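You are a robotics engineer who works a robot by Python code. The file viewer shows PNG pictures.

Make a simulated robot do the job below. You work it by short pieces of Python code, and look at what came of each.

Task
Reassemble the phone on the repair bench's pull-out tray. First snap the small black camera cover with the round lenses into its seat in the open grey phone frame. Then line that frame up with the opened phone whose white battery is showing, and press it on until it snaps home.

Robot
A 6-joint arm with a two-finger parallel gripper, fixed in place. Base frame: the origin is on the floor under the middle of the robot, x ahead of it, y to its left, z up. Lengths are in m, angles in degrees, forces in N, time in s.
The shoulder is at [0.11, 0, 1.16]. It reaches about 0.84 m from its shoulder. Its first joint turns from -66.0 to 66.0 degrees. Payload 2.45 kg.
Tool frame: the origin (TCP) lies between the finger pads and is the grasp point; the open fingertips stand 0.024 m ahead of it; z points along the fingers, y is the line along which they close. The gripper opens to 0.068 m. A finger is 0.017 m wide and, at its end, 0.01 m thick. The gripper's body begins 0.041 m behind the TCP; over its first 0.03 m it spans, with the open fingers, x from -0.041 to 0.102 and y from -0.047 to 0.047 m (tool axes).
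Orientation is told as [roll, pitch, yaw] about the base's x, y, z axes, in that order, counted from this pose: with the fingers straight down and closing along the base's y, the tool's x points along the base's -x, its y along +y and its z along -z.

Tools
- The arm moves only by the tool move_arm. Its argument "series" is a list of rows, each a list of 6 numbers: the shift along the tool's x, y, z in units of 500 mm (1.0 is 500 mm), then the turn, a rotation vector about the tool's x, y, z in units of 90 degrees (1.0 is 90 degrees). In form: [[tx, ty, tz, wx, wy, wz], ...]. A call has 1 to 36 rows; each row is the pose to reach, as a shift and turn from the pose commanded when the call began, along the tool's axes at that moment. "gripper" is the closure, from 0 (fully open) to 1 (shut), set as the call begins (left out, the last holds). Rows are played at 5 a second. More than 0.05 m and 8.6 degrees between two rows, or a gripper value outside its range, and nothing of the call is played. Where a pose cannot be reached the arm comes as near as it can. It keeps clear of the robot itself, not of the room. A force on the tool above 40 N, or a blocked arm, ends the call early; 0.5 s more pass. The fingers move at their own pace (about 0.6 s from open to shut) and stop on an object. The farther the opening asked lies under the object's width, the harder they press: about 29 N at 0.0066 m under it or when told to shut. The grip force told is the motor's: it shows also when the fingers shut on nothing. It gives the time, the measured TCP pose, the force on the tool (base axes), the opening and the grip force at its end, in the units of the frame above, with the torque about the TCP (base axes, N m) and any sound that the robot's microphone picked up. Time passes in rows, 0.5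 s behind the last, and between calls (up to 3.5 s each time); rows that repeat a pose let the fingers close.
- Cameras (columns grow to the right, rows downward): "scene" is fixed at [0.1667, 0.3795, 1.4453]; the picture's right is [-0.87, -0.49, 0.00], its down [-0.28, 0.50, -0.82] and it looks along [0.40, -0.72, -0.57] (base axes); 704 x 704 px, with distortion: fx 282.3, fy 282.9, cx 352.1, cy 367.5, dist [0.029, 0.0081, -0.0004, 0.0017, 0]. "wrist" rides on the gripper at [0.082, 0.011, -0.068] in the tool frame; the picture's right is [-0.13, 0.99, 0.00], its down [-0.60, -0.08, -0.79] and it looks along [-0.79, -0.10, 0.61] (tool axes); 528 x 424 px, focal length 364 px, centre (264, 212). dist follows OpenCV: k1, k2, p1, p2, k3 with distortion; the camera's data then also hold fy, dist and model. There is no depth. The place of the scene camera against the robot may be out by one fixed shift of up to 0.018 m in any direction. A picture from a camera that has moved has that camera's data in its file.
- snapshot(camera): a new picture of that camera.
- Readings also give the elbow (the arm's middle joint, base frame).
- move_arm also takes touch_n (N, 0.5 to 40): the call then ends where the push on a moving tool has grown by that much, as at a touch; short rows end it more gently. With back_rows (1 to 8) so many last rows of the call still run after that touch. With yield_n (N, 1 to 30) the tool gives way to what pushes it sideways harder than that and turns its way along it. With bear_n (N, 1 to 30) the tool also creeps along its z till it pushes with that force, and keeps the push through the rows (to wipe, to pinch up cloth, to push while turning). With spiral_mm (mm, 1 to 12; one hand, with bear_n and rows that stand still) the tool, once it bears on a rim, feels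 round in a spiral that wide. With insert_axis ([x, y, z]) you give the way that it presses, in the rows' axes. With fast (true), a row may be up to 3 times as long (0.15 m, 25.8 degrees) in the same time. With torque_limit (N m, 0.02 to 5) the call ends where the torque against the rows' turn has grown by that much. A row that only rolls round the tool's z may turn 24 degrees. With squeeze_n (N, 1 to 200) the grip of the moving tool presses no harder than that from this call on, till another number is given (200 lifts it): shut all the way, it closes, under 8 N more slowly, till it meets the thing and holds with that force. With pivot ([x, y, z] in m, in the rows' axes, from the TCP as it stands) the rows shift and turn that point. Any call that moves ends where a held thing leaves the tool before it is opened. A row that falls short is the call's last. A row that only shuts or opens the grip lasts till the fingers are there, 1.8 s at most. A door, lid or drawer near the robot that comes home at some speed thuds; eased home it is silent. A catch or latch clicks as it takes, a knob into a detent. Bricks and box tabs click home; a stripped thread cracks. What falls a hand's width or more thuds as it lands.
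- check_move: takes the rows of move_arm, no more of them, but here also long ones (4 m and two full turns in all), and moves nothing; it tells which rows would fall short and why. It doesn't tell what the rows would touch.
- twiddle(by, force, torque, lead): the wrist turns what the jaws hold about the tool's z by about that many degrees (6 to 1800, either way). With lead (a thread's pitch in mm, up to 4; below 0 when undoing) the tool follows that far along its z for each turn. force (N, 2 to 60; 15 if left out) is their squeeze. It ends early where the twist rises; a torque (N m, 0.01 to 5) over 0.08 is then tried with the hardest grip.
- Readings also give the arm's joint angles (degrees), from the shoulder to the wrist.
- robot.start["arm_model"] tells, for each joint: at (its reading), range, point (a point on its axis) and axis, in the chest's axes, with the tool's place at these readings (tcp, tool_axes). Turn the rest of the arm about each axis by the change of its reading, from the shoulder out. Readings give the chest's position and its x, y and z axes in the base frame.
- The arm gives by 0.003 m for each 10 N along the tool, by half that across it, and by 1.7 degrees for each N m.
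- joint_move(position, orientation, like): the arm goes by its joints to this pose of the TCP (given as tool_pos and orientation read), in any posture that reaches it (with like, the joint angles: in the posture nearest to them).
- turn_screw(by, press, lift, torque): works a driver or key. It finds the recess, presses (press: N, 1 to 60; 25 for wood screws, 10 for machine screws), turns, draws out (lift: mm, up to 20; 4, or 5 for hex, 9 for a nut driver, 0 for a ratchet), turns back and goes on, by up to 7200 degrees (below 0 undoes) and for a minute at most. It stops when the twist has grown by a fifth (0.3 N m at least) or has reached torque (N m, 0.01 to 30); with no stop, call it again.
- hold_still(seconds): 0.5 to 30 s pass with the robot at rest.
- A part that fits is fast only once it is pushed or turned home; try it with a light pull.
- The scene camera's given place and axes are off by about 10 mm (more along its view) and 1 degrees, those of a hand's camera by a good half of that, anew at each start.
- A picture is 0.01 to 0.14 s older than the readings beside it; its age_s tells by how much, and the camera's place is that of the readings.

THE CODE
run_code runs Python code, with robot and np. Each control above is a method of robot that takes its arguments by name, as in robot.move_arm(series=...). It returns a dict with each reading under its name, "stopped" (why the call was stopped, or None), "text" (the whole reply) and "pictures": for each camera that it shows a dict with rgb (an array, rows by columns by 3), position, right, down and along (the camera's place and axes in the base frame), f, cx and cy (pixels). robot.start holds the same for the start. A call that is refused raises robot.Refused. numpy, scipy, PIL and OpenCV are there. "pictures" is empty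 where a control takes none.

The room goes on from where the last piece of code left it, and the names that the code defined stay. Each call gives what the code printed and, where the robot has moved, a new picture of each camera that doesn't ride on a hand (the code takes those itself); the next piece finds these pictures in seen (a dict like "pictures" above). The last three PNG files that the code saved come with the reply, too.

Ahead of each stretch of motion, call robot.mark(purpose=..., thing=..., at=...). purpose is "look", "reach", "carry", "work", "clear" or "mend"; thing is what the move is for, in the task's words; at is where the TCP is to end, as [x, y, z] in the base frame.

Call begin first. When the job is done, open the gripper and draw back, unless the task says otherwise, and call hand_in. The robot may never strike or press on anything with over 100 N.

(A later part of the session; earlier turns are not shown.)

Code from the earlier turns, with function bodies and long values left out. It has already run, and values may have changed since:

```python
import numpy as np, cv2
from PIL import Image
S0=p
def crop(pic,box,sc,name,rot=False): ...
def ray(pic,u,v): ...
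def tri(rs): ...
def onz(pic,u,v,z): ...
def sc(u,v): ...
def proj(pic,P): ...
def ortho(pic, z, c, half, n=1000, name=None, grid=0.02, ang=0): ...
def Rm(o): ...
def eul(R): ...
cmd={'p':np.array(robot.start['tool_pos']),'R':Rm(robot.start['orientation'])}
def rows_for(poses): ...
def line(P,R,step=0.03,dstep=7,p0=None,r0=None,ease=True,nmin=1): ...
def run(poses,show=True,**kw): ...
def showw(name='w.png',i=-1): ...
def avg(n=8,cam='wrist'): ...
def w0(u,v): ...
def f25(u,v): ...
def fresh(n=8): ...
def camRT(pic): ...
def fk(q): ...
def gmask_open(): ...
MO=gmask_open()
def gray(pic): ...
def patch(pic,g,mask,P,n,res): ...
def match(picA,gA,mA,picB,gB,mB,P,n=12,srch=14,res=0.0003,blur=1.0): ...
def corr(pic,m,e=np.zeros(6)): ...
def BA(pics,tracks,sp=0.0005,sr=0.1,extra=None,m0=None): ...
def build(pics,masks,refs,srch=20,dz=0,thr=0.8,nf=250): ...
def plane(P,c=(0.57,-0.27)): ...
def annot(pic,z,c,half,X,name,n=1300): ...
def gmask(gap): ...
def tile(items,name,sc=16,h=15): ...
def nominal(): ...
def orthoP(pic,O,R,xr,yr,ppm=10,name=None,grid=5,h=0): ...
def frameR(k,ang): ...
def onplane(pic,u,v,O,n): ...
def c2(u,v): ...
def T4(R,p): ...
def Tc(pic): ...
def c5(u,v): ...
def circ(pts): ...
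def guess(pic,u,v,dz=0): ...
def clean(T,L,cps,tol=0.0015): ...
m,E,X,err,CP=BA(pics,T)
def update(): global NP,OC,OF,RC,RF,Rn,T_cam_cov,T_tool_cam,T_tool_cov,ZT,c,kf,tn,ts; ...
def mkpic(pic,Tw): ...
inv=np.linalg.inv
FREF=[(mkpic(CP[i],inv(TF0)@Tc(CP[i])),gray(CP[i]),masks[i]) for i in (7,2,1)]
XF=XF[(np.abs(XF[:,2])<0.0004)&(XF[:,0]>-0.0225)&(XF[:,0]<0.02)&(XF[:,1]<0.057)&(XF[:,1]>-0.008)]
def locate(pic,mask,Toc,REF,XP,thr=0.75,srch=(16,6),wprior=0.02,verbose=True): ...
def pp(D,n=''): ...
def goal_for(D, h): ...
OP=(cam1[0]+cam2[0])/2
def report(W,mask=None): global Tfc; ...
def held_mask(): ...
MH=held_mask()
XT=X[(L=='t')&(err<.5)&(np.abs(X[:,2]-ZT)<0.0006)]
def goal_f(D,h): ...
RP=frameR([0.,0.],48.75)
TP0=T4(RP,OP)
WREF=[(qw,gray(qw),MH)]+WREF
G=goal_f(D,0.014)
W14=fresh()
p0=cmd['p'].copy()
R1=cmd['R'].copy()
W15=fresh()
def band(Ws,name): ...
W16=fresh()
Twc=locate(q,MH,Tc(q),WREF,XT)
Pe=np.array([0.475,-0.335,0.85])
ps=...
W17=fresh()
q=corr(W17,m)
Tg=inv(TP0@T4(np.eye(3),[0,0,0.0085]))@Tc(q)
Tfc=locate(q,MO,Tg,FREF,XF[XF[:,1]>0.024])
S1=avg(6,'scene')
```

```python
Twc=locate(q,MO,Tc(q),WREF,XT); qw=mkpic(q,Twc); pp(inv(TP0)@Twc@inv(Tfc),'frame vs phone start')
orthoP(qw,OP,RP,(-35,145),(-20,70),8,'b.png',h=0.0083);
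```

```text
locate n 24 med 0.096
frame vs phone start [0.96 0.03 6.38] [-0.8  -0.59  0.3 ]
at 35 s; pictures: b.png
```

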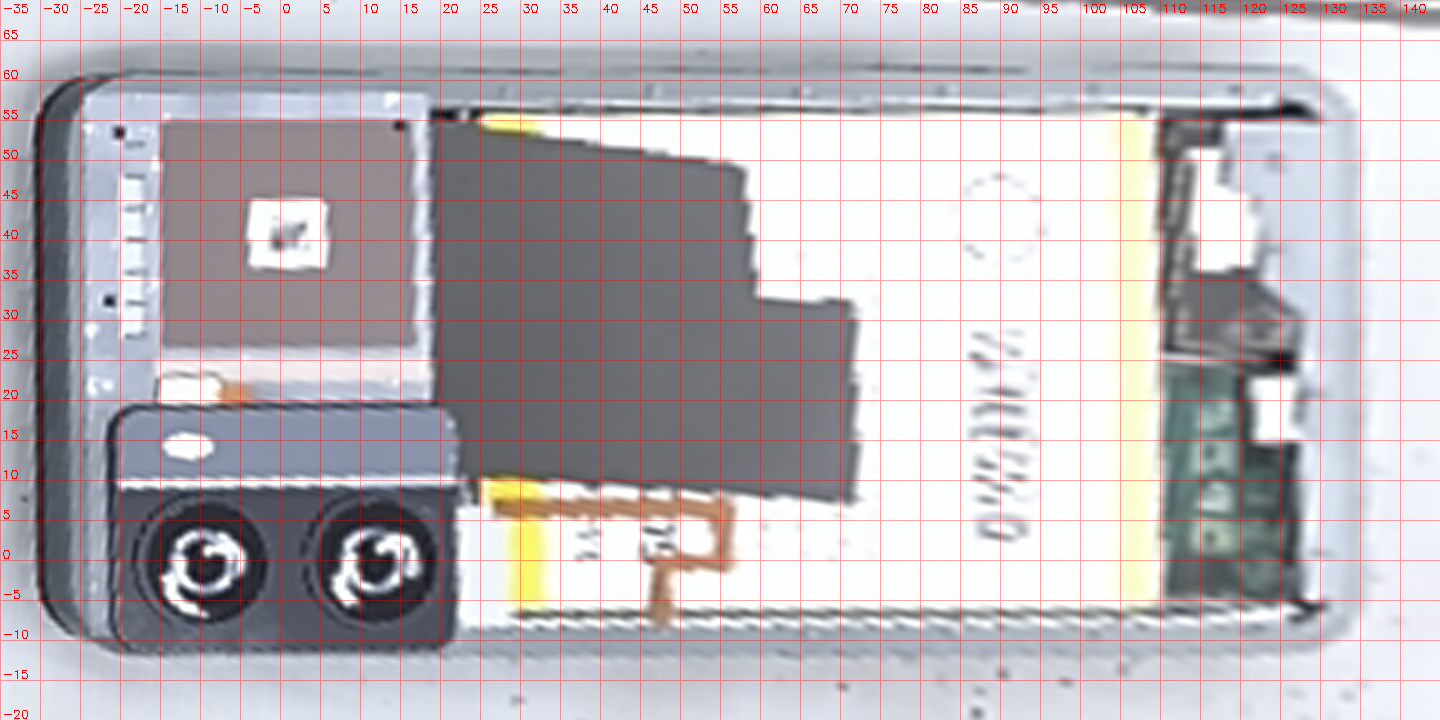

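Request:
hand_in()

```text
Handed in.
```

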